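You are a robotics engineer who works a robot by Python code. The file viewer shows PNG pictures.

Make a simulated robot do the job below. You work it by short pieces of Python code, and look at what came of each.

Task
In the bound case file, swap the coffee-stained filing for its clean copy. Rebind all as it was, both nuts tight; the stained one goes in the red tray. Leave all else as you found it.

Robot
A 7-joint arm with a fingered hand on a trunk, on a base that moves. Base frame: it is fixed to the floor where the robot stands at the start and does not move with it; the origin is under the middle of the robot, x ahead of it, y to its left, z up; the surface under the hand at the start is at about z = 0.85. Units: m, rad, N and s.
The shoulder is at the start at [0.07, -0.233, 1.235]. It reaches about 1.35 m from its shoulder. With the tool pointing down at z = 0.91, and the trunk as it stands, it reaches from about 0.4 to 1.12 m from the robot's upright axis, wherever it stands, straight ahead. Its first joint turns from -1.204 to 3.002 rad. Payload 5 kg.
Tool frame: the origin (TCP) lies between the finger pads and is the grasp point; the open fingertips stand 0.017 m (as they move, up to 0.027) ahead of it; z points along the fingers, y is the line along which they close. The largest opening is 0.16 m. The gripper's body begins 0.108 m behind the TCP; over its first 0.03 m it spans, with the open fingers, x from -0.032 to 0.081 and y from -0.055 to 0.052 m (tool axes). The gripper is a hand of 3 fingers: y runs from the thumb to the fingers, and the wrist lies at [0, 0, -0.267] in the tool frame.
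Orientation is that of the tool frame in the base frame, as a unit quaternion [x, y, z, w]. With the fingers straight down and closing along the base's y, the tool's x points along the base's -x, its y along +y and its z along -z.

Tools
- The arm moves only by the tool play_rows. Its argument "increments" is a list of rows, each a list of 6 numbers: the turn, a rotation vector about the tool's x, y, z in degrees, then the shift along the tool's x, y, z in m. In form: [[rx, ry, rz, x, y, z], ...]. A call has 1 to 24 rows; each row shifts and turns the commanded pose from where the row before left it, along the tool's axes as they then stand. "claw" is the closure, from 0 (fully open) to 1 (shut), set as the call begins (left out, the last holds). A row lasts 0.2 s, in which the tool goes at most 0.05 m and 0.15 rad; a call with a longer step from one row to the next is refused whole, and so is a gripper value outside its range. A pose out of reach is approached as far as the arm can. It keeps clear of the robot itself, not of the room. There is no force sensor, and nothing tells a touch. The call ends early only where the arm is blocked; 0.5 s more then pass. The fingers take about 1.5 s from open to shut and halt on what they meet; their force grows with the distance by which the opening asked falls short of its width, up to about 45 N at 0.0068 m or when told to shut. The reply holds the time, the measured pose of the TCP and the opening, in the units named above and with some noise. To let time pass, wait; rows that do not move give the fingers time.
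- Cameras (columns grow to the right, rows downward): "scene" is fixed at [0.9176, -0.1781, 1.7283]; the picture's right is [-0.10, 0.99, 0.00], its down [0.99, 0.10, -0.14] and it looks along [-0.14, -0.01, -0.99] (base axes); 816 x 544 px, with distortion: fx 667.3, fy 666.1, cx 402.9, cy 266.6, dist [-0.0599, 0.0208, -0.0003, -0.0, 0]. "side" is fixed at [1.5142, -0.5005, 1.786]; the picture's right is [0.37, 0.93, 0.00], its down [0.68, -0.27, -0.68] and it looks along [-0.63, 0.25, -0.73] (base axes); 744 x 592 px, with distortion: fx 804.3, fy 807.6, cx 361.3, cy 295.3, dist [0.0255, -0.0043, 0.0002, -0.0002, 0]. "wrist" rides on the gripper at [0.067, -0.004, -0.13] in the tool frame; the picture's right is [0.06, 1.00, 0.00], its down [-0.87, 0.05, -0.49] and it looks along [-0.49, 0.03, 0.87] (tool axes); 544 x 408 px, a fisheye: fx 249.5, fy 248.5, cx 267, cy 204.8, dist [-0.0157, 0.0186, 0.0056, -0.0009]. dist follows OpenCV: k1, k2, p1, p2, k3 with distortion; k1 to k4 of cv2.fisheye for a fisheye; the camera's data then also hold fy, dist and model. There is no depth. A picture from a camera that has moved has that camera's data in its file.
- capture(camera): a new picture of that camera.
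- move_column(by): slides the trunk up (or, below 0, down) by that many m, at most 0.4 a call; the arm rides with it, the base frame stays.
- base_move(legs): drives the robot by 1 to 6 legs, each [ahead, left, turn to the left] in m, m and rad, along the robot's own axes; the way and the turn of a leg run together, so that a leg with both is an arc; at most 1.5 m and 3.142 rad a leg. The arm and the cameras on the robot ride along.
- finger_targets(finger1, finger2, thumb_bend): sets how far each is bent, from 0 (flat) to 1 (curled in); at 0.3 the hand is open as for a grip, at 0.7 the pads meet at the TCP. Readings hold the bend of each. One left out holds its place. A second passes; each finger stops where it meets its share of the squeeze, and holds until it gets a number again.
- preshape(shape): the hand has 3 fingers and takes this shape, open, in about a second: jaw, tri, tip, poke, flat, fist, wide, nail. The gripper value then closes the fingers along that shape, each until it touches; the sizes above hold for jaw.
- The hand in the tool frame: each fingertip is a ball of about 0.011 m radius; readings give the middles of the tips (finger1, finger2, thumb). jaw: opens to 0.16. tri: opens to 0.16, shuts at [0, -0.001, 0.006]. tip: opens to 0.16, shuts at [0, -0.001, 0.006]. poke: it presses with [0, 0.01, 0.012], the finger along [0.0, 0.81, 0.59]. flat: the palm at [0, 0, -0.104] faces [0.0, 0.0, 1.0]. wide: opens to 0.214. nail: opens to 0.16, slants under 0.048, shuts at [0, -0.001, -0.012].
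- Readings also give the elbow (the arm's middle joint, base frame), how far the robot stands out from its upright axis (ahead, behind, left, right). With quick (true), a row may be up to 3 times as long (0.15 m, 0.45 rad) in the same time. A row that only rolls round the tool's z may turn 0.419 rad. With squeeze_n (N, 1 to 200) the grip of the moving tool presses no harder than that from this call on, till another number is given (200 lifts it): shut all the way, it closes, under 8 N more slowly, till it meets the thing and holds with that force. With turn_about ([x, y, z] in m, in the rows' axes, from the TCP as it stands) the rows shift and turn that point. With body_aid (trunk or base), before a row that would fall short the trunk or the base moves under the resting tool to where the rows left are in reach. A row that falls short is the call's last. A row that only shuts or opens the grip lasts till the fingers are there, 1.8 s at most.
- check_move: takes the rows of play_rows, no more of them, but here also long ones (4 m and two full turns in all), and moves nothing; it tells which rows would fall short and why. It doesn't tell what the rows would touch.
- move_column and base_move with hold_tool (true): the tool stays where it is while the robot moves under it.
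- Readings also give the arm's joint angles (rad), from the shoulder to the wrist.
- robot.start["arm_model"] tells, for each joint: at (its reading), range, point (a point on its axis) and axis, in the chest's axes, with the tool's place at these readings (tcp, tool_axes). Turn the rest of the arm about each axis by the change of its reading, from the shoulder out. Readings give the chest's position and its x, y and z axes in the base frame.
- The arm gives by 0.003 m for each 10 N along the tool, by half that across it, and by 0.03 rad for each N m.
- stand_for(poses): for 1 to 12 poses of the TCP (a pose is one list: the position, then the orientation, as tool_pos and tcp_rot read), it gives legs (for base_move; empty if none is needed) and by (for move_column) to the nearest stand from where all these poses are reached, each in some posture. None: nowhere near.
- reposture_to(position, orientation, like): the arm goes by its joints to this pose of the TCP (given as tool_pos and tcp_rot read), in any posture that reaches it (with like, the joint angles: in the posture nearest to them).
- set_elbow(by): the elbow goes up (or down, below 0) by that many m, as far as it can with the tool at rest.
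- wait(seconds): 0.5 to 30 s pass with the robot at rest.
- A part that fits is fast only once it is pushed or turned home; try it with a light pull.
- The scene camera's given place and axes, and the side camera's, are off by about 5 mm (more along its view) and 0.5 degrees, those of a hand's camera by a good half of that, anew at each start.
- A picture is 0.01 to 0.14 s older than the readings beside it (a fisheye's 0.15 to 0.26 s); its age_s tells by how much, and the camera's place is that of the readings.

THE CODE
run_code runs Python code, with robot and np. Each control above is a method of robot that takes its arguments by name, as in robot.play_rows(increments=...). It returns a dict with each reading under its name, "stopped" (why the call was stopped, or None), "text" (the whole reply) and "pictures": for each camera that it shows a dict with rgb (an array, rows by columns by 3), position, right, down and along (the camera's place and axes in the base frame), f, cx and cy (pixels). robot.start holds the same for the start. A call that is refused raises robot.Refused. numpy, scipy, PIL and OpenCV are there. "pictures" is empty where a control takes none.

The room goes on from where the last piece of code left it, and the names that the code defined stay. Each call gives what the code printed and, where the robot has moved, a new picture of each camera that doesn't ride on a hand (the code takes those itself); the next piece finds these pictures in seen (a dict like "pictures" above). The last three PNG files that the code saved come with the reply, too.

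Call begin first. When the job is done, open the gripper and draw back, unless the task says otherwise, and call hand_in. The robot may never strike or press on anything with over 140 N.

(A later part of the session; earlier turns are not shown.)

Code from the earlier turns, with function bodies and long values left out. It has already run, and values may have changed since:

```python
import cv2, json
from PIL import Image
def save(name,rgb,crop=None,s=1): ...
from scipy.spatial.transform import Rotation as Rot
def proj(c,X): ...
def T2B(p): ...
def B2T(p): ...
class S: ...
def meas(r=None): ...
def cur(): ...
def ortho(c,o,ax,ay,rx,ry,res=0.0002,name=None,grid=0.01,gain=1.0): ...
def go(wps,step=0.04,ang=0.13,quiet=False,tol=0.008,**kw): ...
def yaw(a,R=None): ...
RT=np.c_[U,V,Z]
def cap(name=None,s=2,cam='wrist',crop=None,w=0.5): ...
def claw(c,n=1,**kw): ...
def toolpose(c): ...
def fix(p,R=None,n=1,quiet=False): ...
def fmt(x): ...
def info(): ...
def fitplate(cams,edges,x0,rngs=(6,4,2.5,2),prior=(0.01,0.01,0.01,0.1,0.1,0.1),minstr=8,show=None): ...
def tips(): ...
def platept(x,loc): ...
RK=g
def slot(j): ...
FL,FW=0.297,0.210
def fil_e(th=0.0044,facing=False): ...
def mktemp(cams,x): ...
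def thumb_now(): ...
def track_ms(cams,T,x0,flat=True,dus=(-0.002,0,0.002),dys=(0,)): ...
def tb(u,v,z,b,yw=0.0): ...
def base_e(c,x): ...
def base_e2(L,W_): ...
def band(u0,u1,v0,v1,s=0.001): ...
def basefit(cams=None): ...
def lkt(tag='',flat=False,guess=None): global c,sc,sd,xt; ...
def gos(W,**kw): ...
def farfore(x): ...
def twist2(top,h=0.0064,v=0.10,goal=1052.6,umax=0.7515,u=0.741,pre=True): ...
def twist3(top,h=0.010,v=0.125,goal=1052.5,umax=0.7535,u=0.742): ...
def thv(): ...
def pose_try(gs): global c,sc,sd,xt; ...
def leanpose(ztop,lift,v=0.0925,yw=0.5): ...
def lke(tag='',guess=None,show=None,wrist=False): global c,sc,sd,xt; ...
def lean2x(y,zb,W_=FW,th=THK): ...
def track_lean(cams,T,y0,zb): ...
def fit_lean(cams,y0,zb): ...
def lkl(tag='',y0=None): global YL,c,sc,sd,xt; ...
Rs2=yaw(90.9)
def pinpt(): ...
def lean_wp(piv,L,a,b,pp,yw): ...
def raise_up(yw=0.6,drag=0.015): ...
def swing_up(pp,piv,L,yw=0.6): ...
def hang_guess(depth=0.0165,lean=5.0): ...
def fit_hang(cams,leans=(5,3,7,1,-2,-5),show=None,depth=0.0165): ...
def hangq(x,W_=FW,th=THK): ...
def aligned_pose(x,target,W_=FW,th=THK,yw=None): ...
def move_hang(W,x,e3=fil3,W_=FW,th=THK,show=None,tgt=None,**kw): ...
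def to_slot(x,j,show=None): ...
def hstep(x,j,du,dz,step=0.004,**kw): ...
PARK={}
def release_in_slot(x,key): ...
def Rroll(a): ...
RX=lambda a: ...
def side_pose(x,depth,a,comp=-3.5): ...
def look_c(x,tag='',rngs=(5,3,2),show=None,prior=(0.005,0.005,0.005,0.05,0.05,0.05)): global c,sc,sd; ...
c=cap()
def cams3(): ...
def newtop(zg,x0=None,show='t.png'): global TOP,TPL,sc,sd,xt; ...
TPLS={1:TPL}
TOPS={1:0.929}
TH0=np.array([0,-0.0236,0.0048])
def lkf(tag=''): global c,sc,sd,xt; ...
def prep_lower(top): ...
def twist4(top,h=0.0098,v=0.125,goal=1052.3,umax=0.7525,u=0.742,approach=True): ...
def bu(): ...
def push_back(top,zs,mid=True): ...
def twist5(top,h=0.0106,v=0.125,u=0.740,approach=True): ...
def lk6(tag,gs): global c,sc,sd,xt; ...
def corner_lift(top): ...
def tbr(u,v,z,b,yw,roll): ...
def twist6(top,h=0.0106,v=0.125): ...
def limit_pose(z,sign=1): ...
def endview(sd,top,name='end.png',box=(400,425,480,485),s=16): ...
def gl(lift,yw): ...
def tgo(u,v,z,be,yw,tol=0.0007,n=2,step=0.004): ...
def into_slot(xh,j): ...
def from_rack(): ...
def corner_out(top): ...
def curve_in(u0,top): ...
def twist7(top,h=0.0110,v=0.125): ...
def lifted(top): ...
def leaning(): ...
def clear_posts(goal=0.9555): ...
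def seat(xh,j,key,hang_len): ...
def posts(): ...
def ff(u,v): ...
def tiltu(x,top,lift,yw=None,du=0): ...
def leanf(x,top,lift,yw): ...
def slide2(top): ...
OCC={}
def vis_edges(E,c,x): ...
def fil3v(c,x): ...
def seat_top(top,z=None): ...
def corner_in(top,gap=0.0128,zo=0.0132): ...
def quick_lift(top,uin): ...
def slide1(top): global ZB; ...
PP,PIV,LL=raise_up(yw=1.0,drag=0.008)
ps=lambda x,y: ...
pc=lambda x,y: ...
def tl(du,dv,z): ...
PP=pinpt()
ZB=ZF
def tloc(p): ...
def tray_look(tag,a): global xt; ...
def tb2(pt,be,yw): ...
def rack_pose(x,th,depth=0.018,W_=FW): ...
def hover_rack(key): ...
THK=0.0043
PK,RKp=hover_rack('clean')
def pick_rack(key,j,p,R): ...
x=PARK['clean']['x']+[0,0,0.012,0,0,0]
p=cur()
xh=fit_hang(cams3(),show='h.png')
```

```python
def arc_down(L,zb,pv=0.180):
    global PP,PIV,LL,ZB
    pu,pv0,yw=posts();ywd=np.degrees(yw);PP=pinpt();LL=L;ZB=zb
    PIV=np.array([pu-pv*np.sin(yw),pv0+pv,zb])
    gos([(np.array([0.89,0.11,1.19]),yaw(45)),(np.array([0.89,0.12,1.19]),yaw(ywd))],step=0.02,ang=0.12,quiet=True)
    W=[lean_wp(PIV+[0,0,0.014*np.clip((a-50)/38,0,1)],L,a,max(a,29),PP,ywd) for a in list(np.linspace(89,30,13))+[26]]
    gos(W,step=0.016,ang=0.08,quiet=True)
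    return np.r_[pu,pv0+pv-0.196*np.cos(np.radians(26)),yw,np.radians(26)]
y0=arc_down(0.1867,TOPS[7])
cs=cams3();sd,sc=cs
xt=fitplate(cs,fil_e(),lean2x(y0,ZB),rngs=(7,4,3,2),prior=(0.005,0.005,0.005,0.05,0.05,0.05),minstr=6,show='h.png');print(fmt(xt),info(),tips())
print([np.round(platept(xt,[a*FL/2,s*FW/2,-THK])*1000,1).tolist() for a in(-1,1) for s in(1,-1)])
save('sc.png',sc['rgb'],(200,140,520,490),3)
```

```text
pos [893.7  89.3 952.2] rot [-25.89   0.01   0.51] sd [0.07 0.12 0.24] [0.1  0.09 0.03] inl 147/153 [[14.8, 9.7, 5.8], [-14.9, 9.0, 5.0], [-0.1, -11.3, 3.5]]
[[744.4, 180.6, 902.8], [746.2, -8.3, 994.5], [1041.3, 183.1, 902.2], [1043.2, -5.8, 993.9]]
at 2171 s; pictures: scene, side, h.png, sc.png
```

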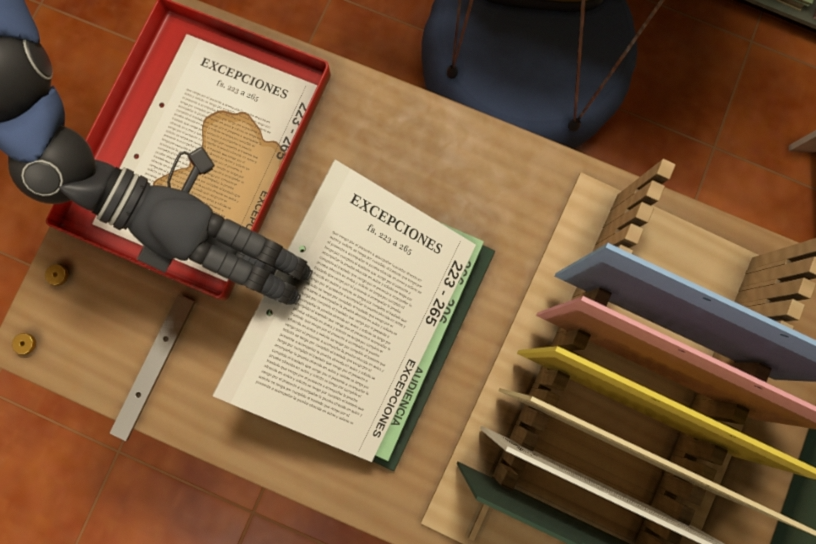

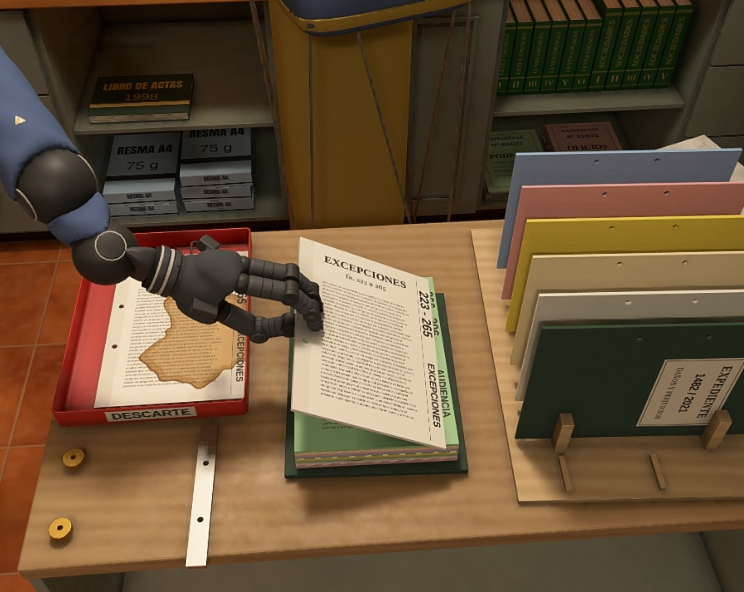

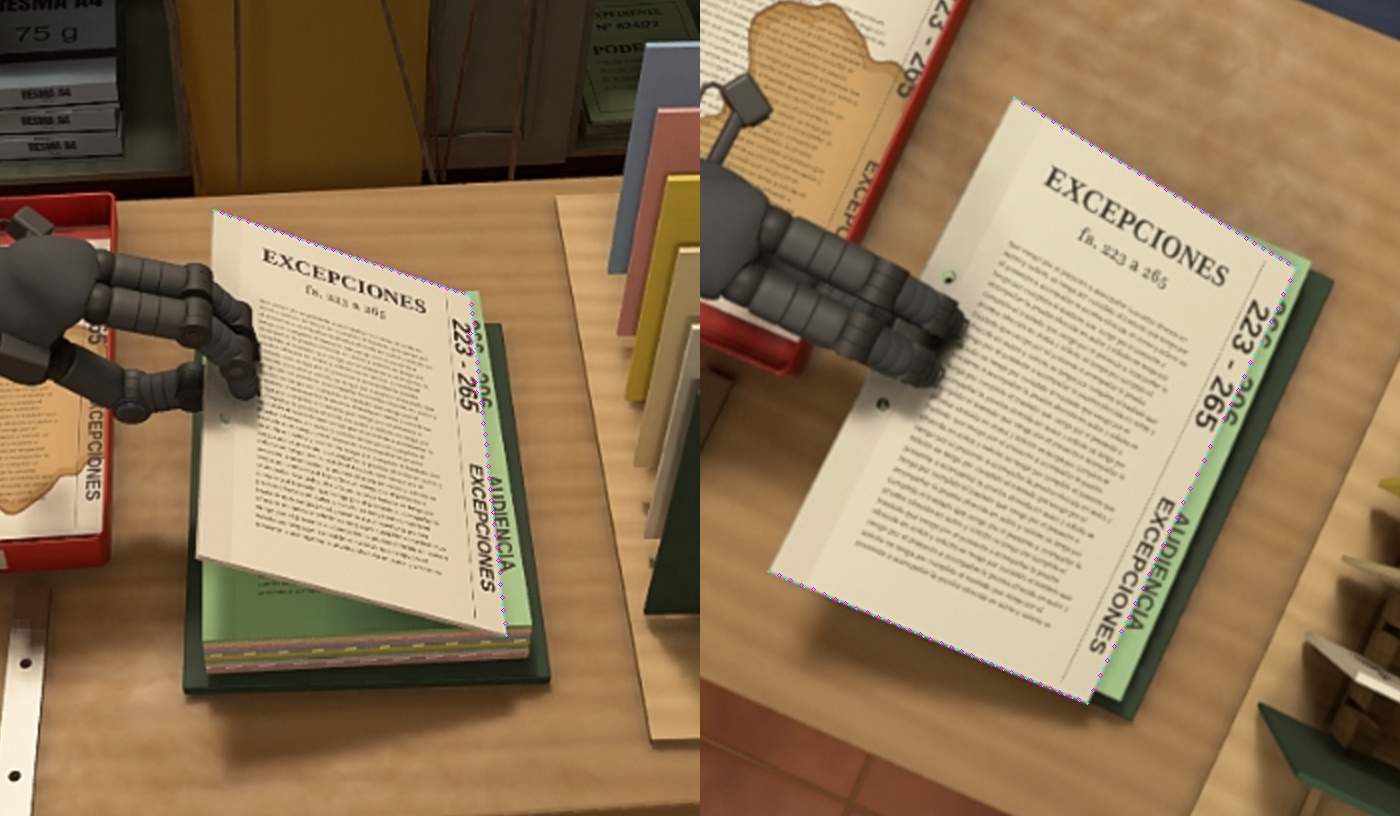

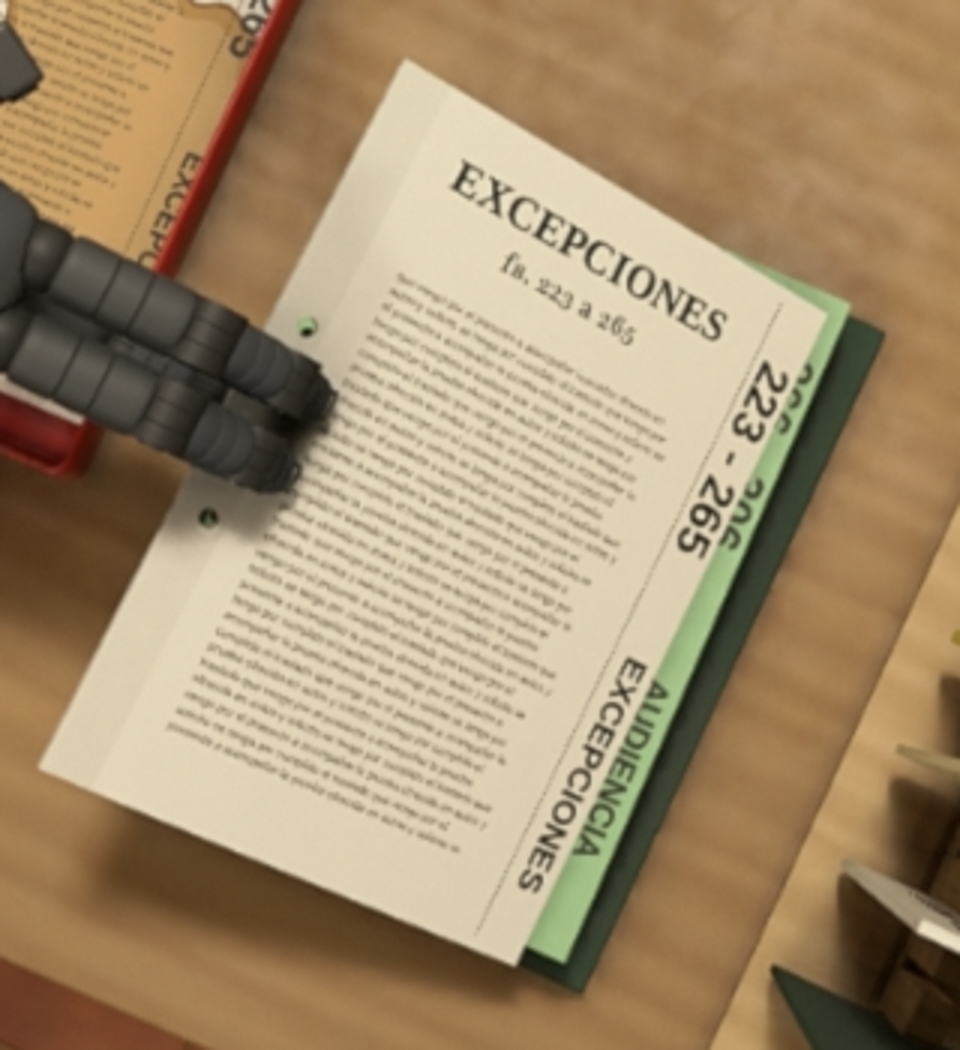

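```python
im=ortho(cs[1],tl(0.002,0.014,0.8593),[np.cos(np.radians(4)),np.sin(np.radians(4)),0],[-np.sin(np.radians(4)),np.cos(np.radians(4)),0],(-0.15,0.15),(-0.11,0.11),res=0.0005,grid=0)
T6=[]
for P_,t_ in TPLS[6]:
    k=(P_[:,0]<-0.088)|(P_[:,0]>0.130)|(P_[:,1]<-0.062)
    T6.append((P_[k],t_[k]))
print([len(a) for a,_ in T6]);TPL=T6
xo=xt.copy();print('outline holes',[np.round(platept(xo,[a*0.04,-0.091,-THK])*1000,1).tolist() for a in(-1,1)])
h=platept(xo,[0,-0.091,-THK/2]);lkl('tpl',np.r_[h[0],h[1],np.radians(0.5),np.radians(25.9)]);print(posts(),np.degrees(posts()[2]))
```

```text
[1791, 1536]
outline holes [[854.5, 5.2, 988.2], [934.5, 5.9, 988.0]]
tpl thumb [893.2   4.4 965.8] [-11.3, 3.5] yaw,tilt [ 0.51 25.94] holes [[854.5, 5.5, 988.6], [934.5, 6.2, 988.6]] spine [894.6  -4.9 998.6] q 0.32 base [-8.91 -1.84  1.04]
[0.8931 0.0005 0.0229] 1.3134285002070856
at 2171 s; pictures: scene, side
```

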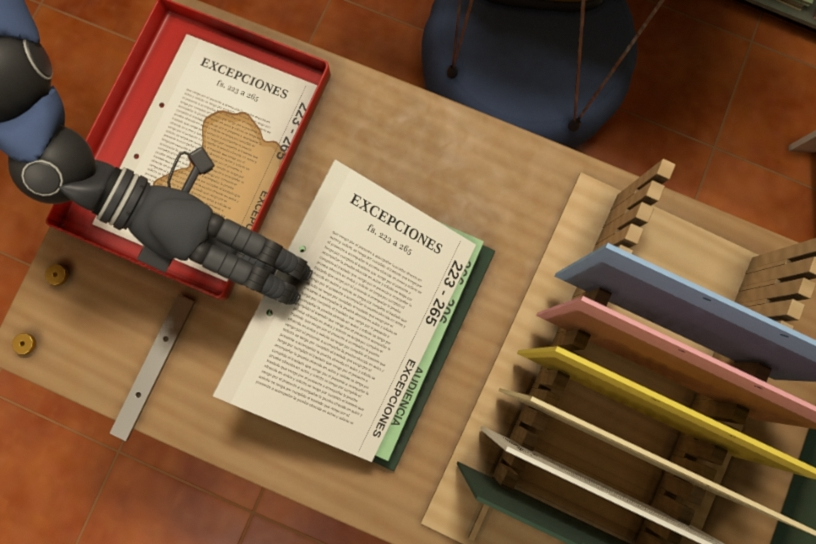

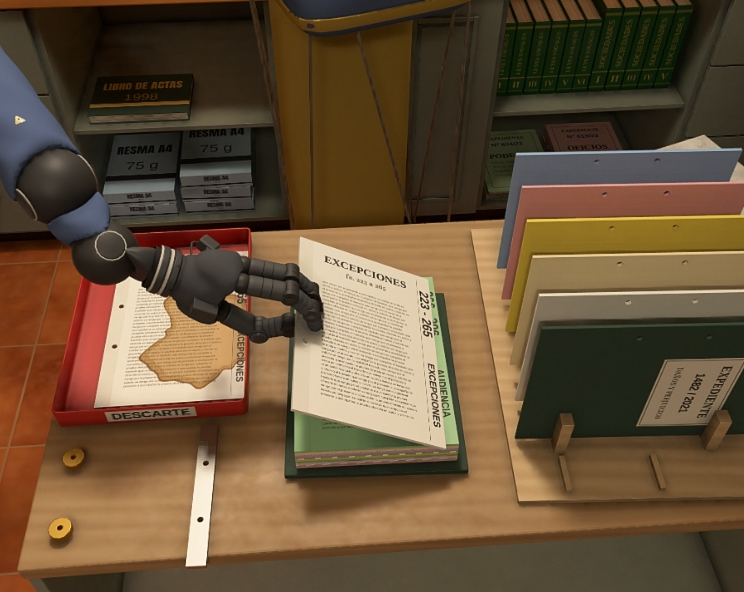

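```python
def herr():
    pu,pv,yw=posts();h=platept(xt,[0,-0.091,-THK]);return np.r_[pu-h[0],pv-0.5*THK*np.sin(YL[3])-h[1],yw-YL[2]],h
def hole_step(z,g=1.0,gy=None,step=0.004):
    e,h=herr();gy=g if gy is None else gy;dz=z-h[2];Q=Rot.from_rotvec([0,0,gy*e[2]]).as_matrix()
    p=h+Q@(cur()-h)+np.r_[g*e[0],g*e[1],dz*LL/0.196]
    go([(p,RT@Q@RT.T@S.R)],step=step,quiet=True)
    lkl('',np.r_[YL[0]+g*e[0],YL[1]+g*e[1],YL[2]+gy*e[2],np.arcsin((z-ZB)/0.196)])
    e,h=herr();print('     err u,v',np.round(e[:2]*1000,1),'yaw',round(np.degrees(e[2]),2),'z',round(h[2]*1000,1));return e,h
def aim_holes():
    for z,g in ((0.974,1.0),(0.965,0.9),(0.960,0.8),(0.9565,0.8),(0.9540,0.7)):
        if z<platept(xt,[0,-0.091,-THK])[2]-0.001: e,h=hole_step(z,g)
    for i in range(4):
        if max(abs(e[0]),abs(e[1])+0.04*abs(e[2]))<0.0007: break
        e,h=hole_step(max(0.953,h[2]-0.0003),0.7)
    return e,h
e,h=aim_holes()
save('w.png',c['rgb'],None,2)
```

```text
thumb [893.2  -0.8 950.2] [-11.3, 3.5] yaw,tilt [ 0.27 20.98] holes [[853.9, 0.0, 973.0], [933.9, 0.4, 973.0]] spine [894.  -11.3 982.1] q 0.27 base [-8.91 -1.84  1.05]
     err u,v [-0.8 -0.5] yaw 1.04 z 973.0
 thumb [891.7  -3.2 943.6] [-11.6, 3.7] yaw,tilt [ 0.38 18.65] holes [[853.2, -1.3, 965.5], [933.2, -0.7, 965.5]] spine [893.3 -12.9 974.1] q 0.25 base [-8.91 -1.84  1.05]
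     err u,v [-0.1  0.8] yaw 0.93 z 965.5
 thumb [893.3  -1.8 938.2] [-12.1, 4.9] yaw,tilt [ 0.96 16.82] holes [[853.4, -1.2, 959.6], [933.4, 0.2, 959.6]] spine [893.6 -12.7 967.7] q 0.25 base [-8.92 -1.84  1.05]
     err u,v [-0.3  0.4] yaw 0.36 z 959.6
 thumb [891.5  -1.7 935.4] [-12.1, 4.9] yaw,tilt [ 1.21 15.89] holes [[853.1, -1.1, 956.5], [933.1, 0.6, 956.5]] spine [893.3 -12.5 964.5] q 0.25 base [-8.91 -1.84  1.05]
     err u,v [0.  0.1] yaw 0.11 z 956.5
 thumb [892.4  -1.6 932.5] [-12.1, 4.9] yaw,tilt [ 1.34 15.03] holes [[852.8, -0.7, 953.7], [932.7, 1.2, 953.7]] spine [893.  -12.2 961.5] q 0.24 base [-8.93 -1.84  1.04]
     err u,v [ 0.3 -0.3] yaw -0.03 z 953.7
at 2178 s; pictures: scene, side, w.png
```

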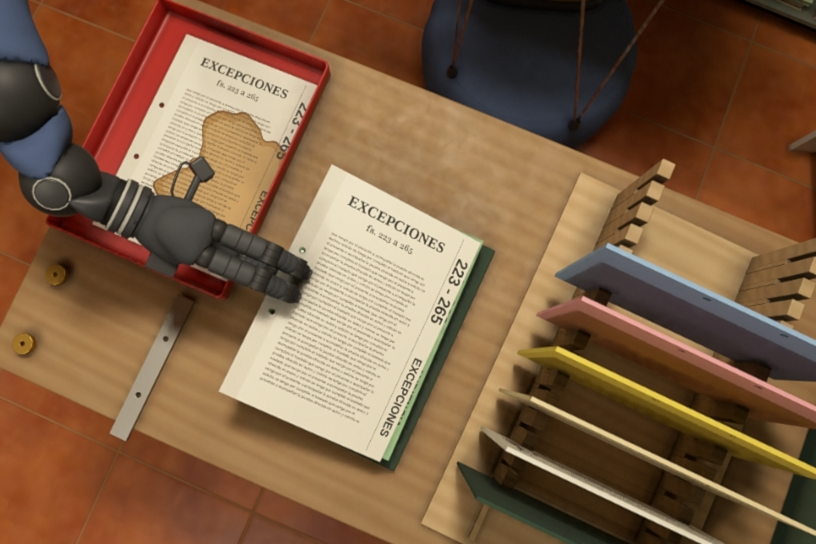

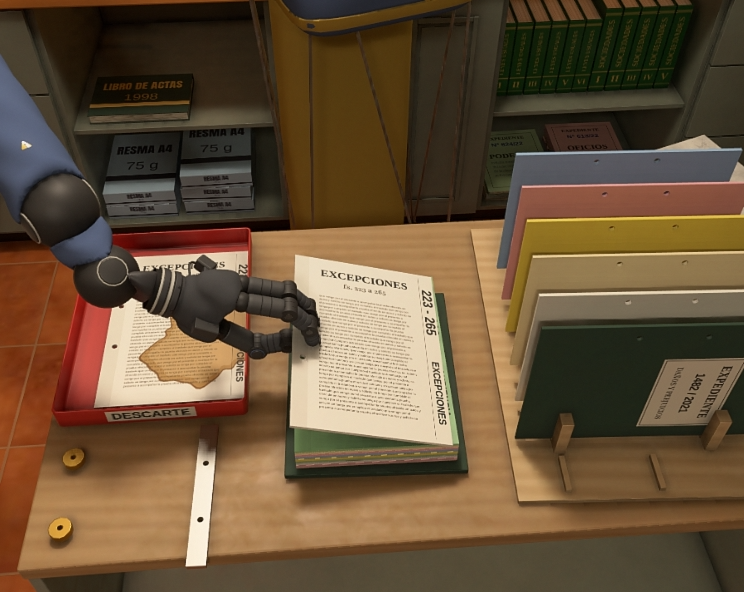

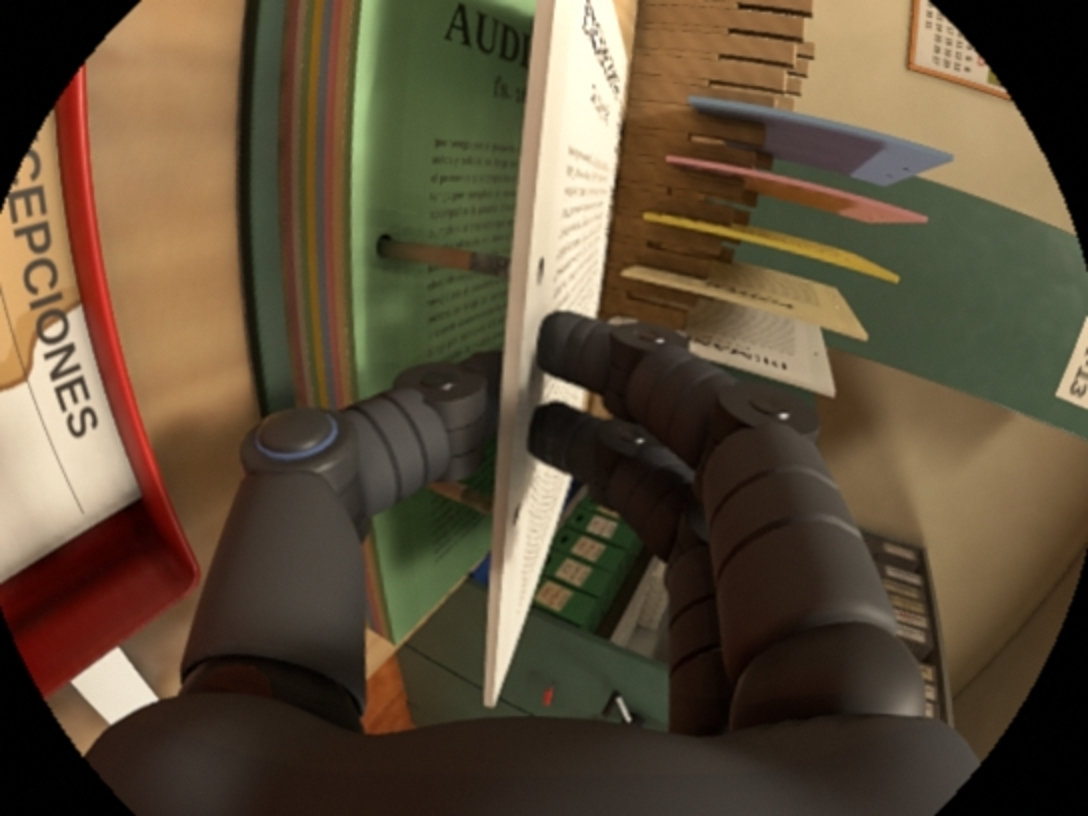

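```python
e,h=hole_step(0.9500,0.5,step=0.002)
e,h=hole_step(0.9460,0.5,step=0.002)
save('w.png',c['rgb'],None,2);save('sc.png',sc['rgb'],(255,230,335,335),9)
```

```text
thumb [893.1  -1.3 929.8] [-12.1, 4.9] yaw,tilt [ 1.6  13.84] holes [[853.0, -1.2, 949.8], [932.9, 1.0, 949.8]] spine [893.3 -12.6 957.3] q 0.23 base [-8.92 -1.83  1.05]
     err u,v [0.2 0. ] yaw -0.28 z 949.8
 thumb [891.6  -2.1 925.1] [-12.1, 4.9] yaw,tilt [ 1.64 12.55] holes [[852.6, -1.2, 945.5], [932.6, 1.1, 945.5]] spine [893.  -12.8 952.7] q 0.24 base [-8.91 -1.84  1.05]
     err u,v [0.5 0. ] yaw -0.32 z 945.5
at 2180 s; pictures: scene, side, w.png, sc.png
```

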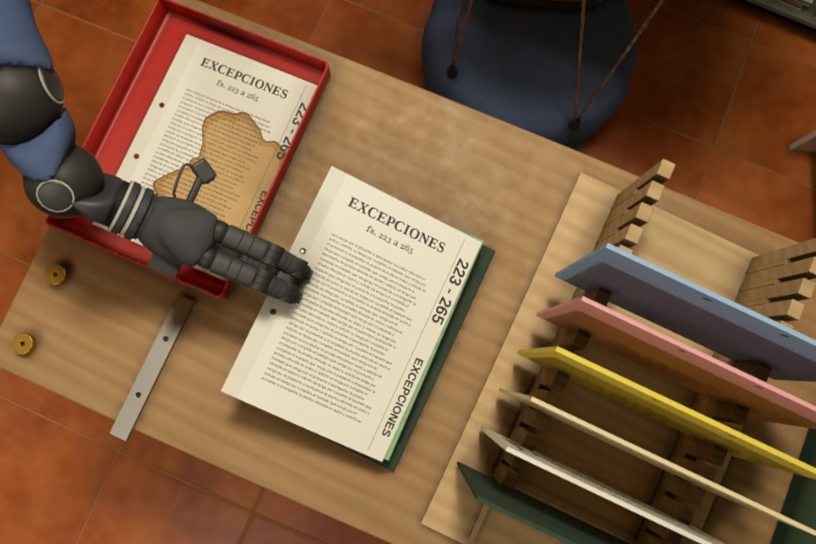

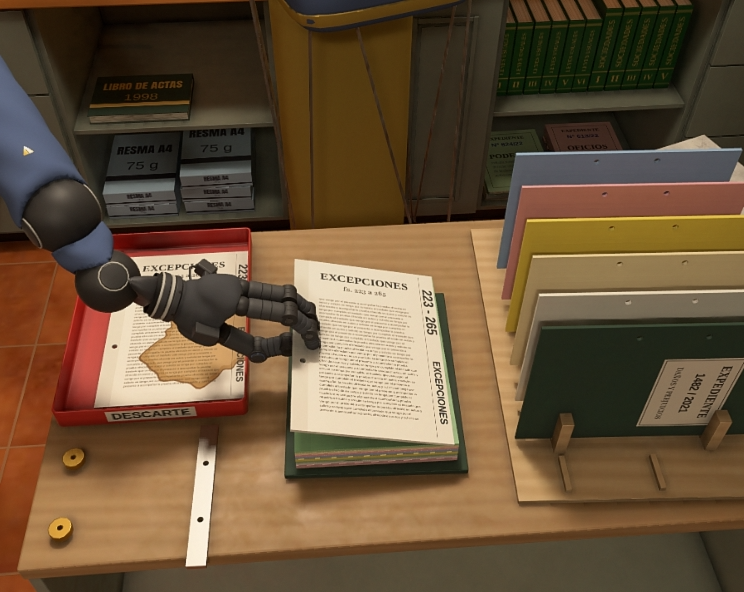

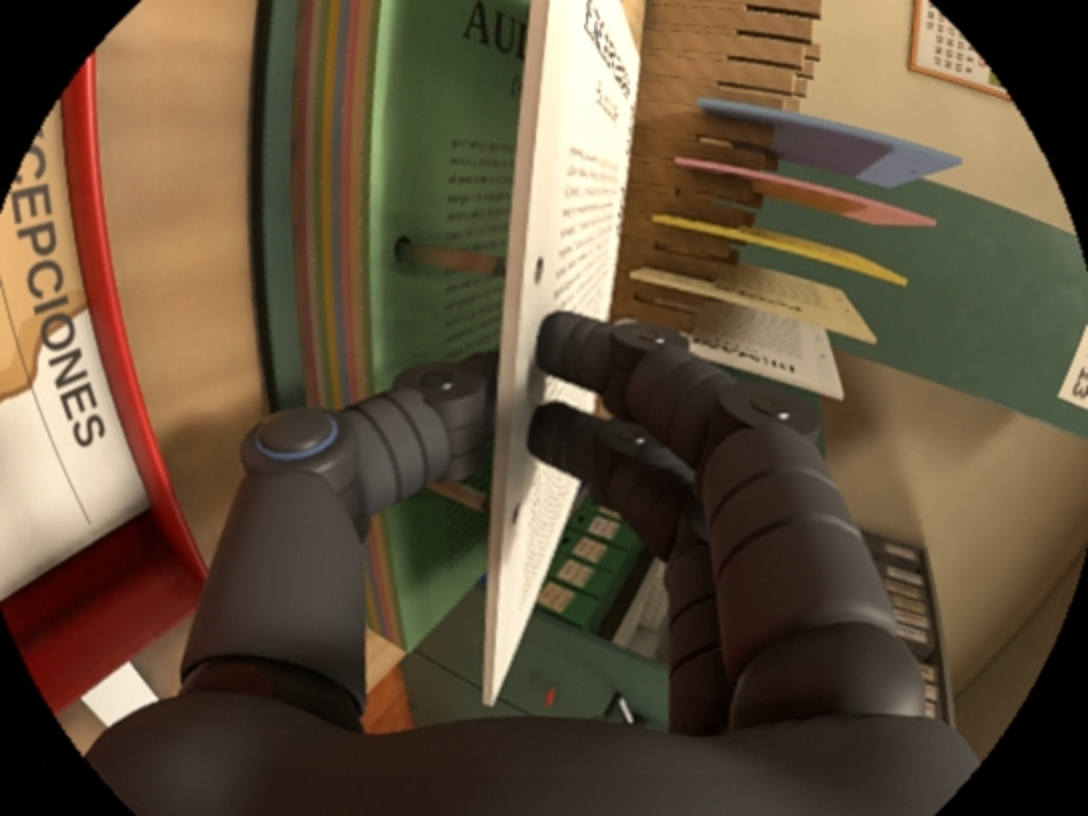

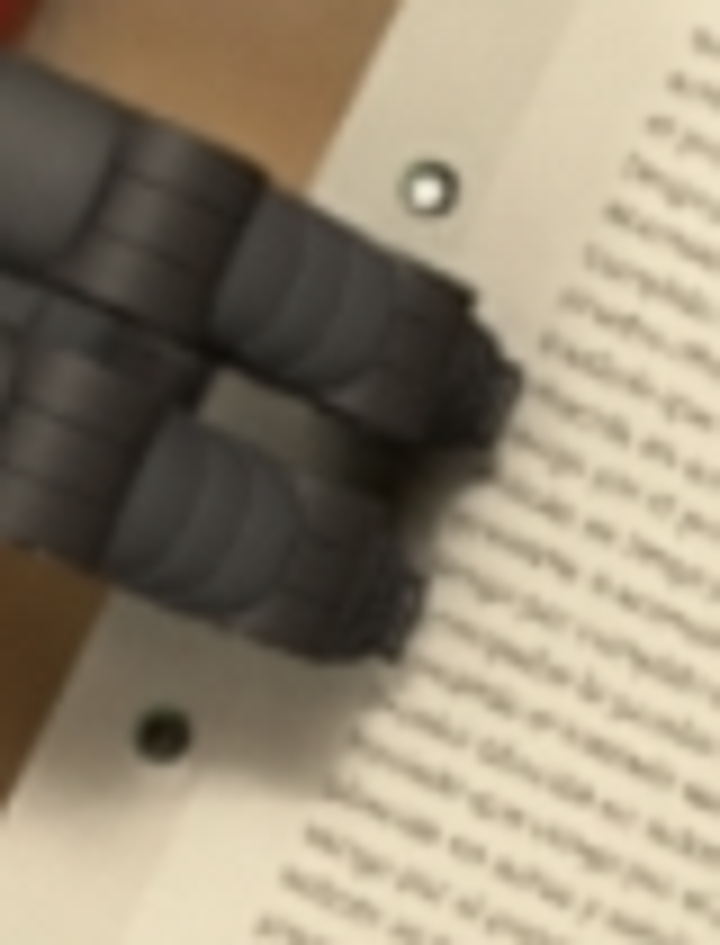

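```python
def let_down():
    pu,pv,yw=posts();ywd=np.degrees(yw)
    claw(0.86,4,squeeze_n=200);h=platept(xt,[0,-0.091,-THK]);lkl('open',np.r_[YL[:3],np.arcsin((h[2]-0.010-ZB)/0.196)])
    t=np.array(S.last['fingertips'])[2]*[0,1,1];p,R=meas();ba=(B2T(p+R@t)+S.th-B2T(R@TH0)+B2T(R@t))/2;print('ball',np.round(ba*1000,1))
    z=ZB+0.0128
    if ba[2]<z-0.003: print('ball is low')
    d1=np.array([0,pv-0.008-ba[1],z-ba[2]]);p0=cur()
    go([(p0+d1,None)],step=0.003,quiet=True);lkl('low',np.r_[YL[:3],np.radians(6.7)])
    if YL[3]>np.radians(8.5): raise RuntimeError('filing did not follow the thumb')
    p1=cur();go([(p1+[0,-0.012,-0.001],None),(p1+[0,-0.030,0.0],None)],step=0.003,quiet=True)
    go([(cur()+[0,-0.012,0.03],None)],step=0.01,quiet=True)
let_down()
lk6('down',[np.r_[posts()[0]-0.002,posts()[1]+0.091,ZB+THK,0,0,YL[2]]])
save('w.png',c['rgb'],None,2)
```

```text
open thumb [891.5  -2.2 925.3] [-23.6, 5.0] yaw,tilt [ 1.59 10.46] holes [[852.4, -1.7, 938.5], [932.4, 0.5, 938.5]] spine [892.8 -13.6 945.2] q 0.22 base [-8.93 -1.84  1.05]
ball [891.1  -2.1 925.3]
low thumb [892.6  -7.9 916.1] [-23.6, 5.0] yaw,tilt [ 1.6  10.48] holes [[852.4, -1.7, 938.5], [932.4, 0.5, 938.5]] spine [892.8 -13.6 945.3] q 0.22 base [-8.92 -1.83  1.05]
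Traceback (most recent call last):
  File "code222", line 12, in <module>
    let_down()
    ~~~~~~~~^^
  File "code222", line 9, in let_down
    if YL[3]>np.radians(8.5): raise RuntimeError('filing did not follow the thumb')
                              ^^^^^^^^^^^^^^^^^^^^^^^^^^^^^^^^^^^^^^^^^^^^^^^^^^^^^
RuntimeError: filing did not follow the thumb
at 2184 s; pictures: scene, side
```

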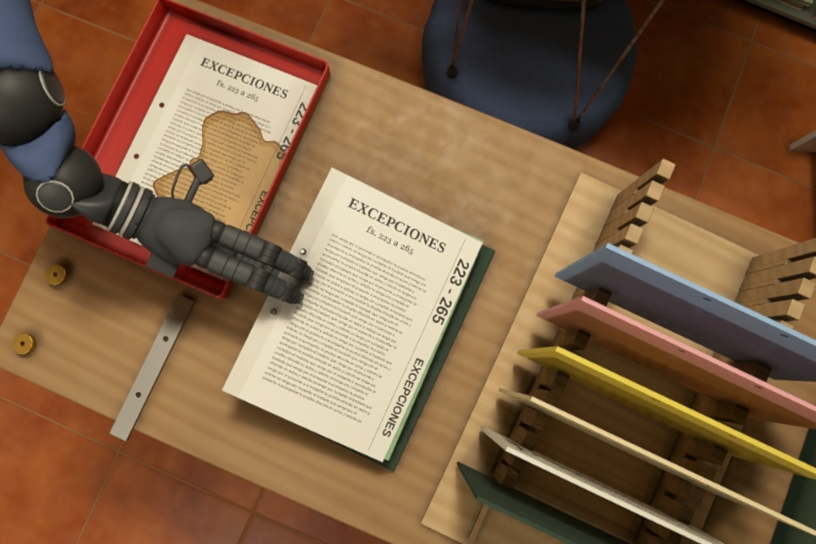

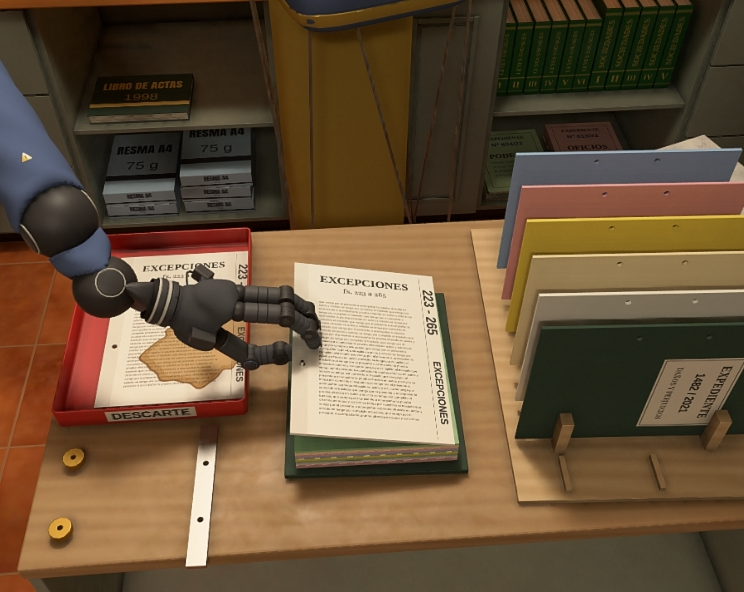

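```python
go([(cur()+[0,0.006,0.004],None)],step=0.003,quiet=True)
claw(1,4,squeeze_n=20);print(tips());lkl('repinched')
def herr(bias=0.0):
    pu,pv,yw=posts();h=platept(xt,[0,-0.091,-THK]);return np.r_[pu-h[0],pv+VB[0]-0.5*THK*np.sin(YL[3])-h[1],yw-YL[2]],h
VB=[0.0004]
e,h=herr()
for z in np.linspace(h[2],ZB+0.026,3)[1:]: e,h=hole_step(z,0.6,gy=0.0,step=0.002)
save('w.png',c['rgb'],None,2)
```

```text
[[15.4, 8.8, 6.4], [-15.3, 8.3, 4.4], [0.8, -14.2, 3.6]]
repinched thumb [893.2  -1.  920.2] [-14.2, 3.6] yaw,tilt [ 1.62 10.58] holes [[852.4, -1.3, 938.9], [932.4, 1.0, 938.9]] spine [892.8 -13.1 945.7] q 0.22 base [-8.92 -1.84  1.05]
 thumb [892.8  -1.  915. ] [-14.2, 3.6] yaw,tilt [1.52 9.31] holes [[852.3, -1.6, 934.6], [932.3, 0.5, 934.6]] spine [892.6 -13.6 941.1] q 0.21 base [-8.92 -1.84  1.05]
     err u,v [0.8 1. ] yaw -0.2 z 934.6
 thumb [893.5  -1.3 910.5] [-13.6, 5.8] yaw,tilt [1.77 7.49] holes [[853.0, -1.2, 928.4], [933.0, 1.3, 928.4]] spine [893.4 -13.3 934.5] q 0.21 base [-8.93 -1.84  1.05]
     err u,v [0.1 0.5] yaw -0.45 z 928.4
at 2191 s; pictures: scene, side, w.png
```

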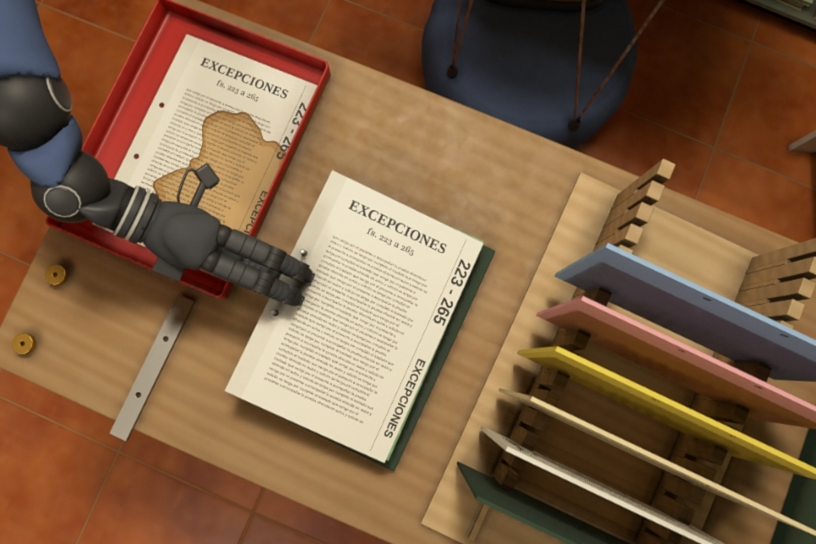

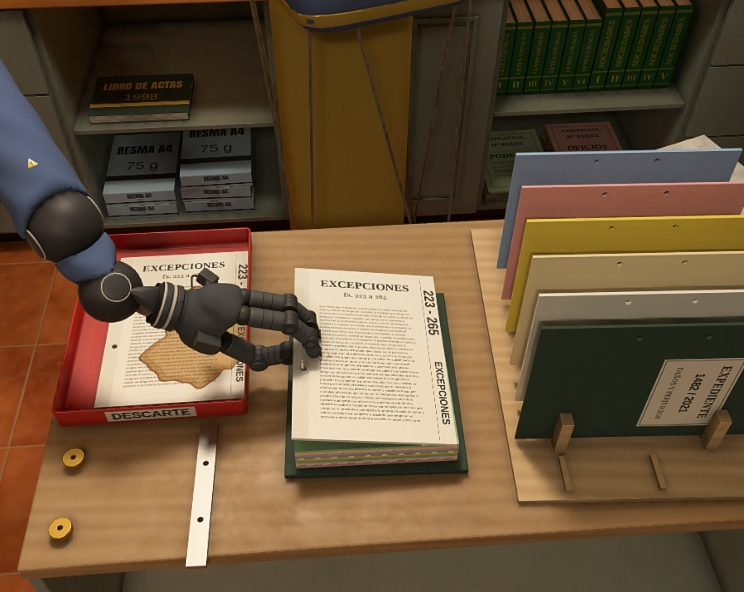

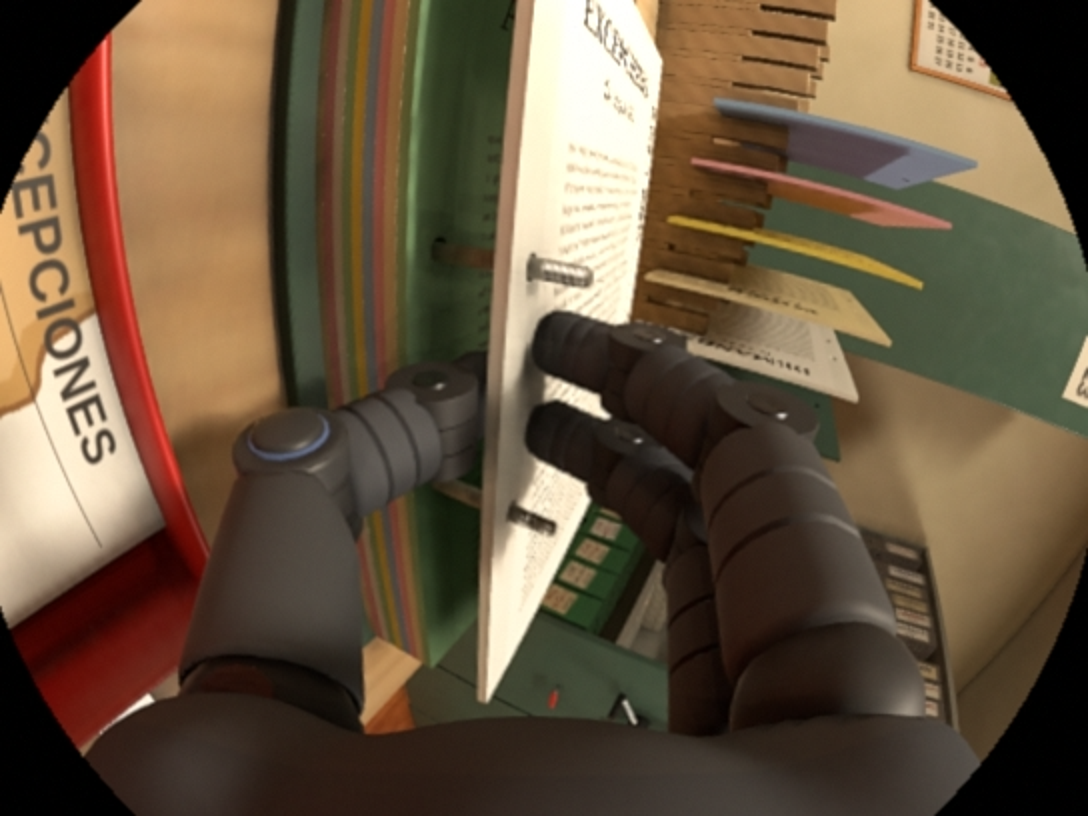

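```python
import inspect, time
lkl('now')
save('w.png',c['rgb'],None,2); save('sd.png',sd['rgb'],None,2); save('sc.png',sc['rgb'],None,2)
print(tips(), S.last['text'])
```

```text
now thumb [893.4  -1.2 910.5] [-13.6, 5.8] yaw,tilt [1.81 7.52] holes [[853.0, -1.1, 928.5], [932.9, 1.4, 928.5]] spine [893.4 -13.1 934.6] q 0.2 base [-8.93 -1.84  1.05]
[[15.4, 8.8, 6.4], [-15.3, 8.3, 4.4], [0.4, -13.6, 5.8]] t: 2191.5
tool_pos: [0.8356, -0.3143, 0.9331]
tcp_rot: [0.125, 0.85, 0.506, 0.075]
finger_gap: 0.0022
shape: jaw
bend: [0.71, 0.71, 0.68]
fingertips: [[0.0154, 0.0088, 0.0064], [-0.0153, 0.0083, 0.0044], [0.0004, -0.0136, 0.0058]]
joint angles: [1.588, 1.262, -2.115, 1.674, -0.213, 0.709, 0.993]
elbow: [0.3549, -0.6763, 1.3459]
trunk travel left (down, up): [-0.751, 0.189]
robot x, y, heading: [0.0799, 0.081, -0.001]
stands out: [0.787, 0.28, 0.28, 0.852]
chest position: [0.0843, 0.0718, 1.3606]
chest axes: [[1.0, -0.0012, -0.0034], [0.0012, 1.0, 0.0061], [0.0034, -0.0061, 1.0]]
at 2192 s; pictures: scene, side, w.png, sd.png, sc.png
```

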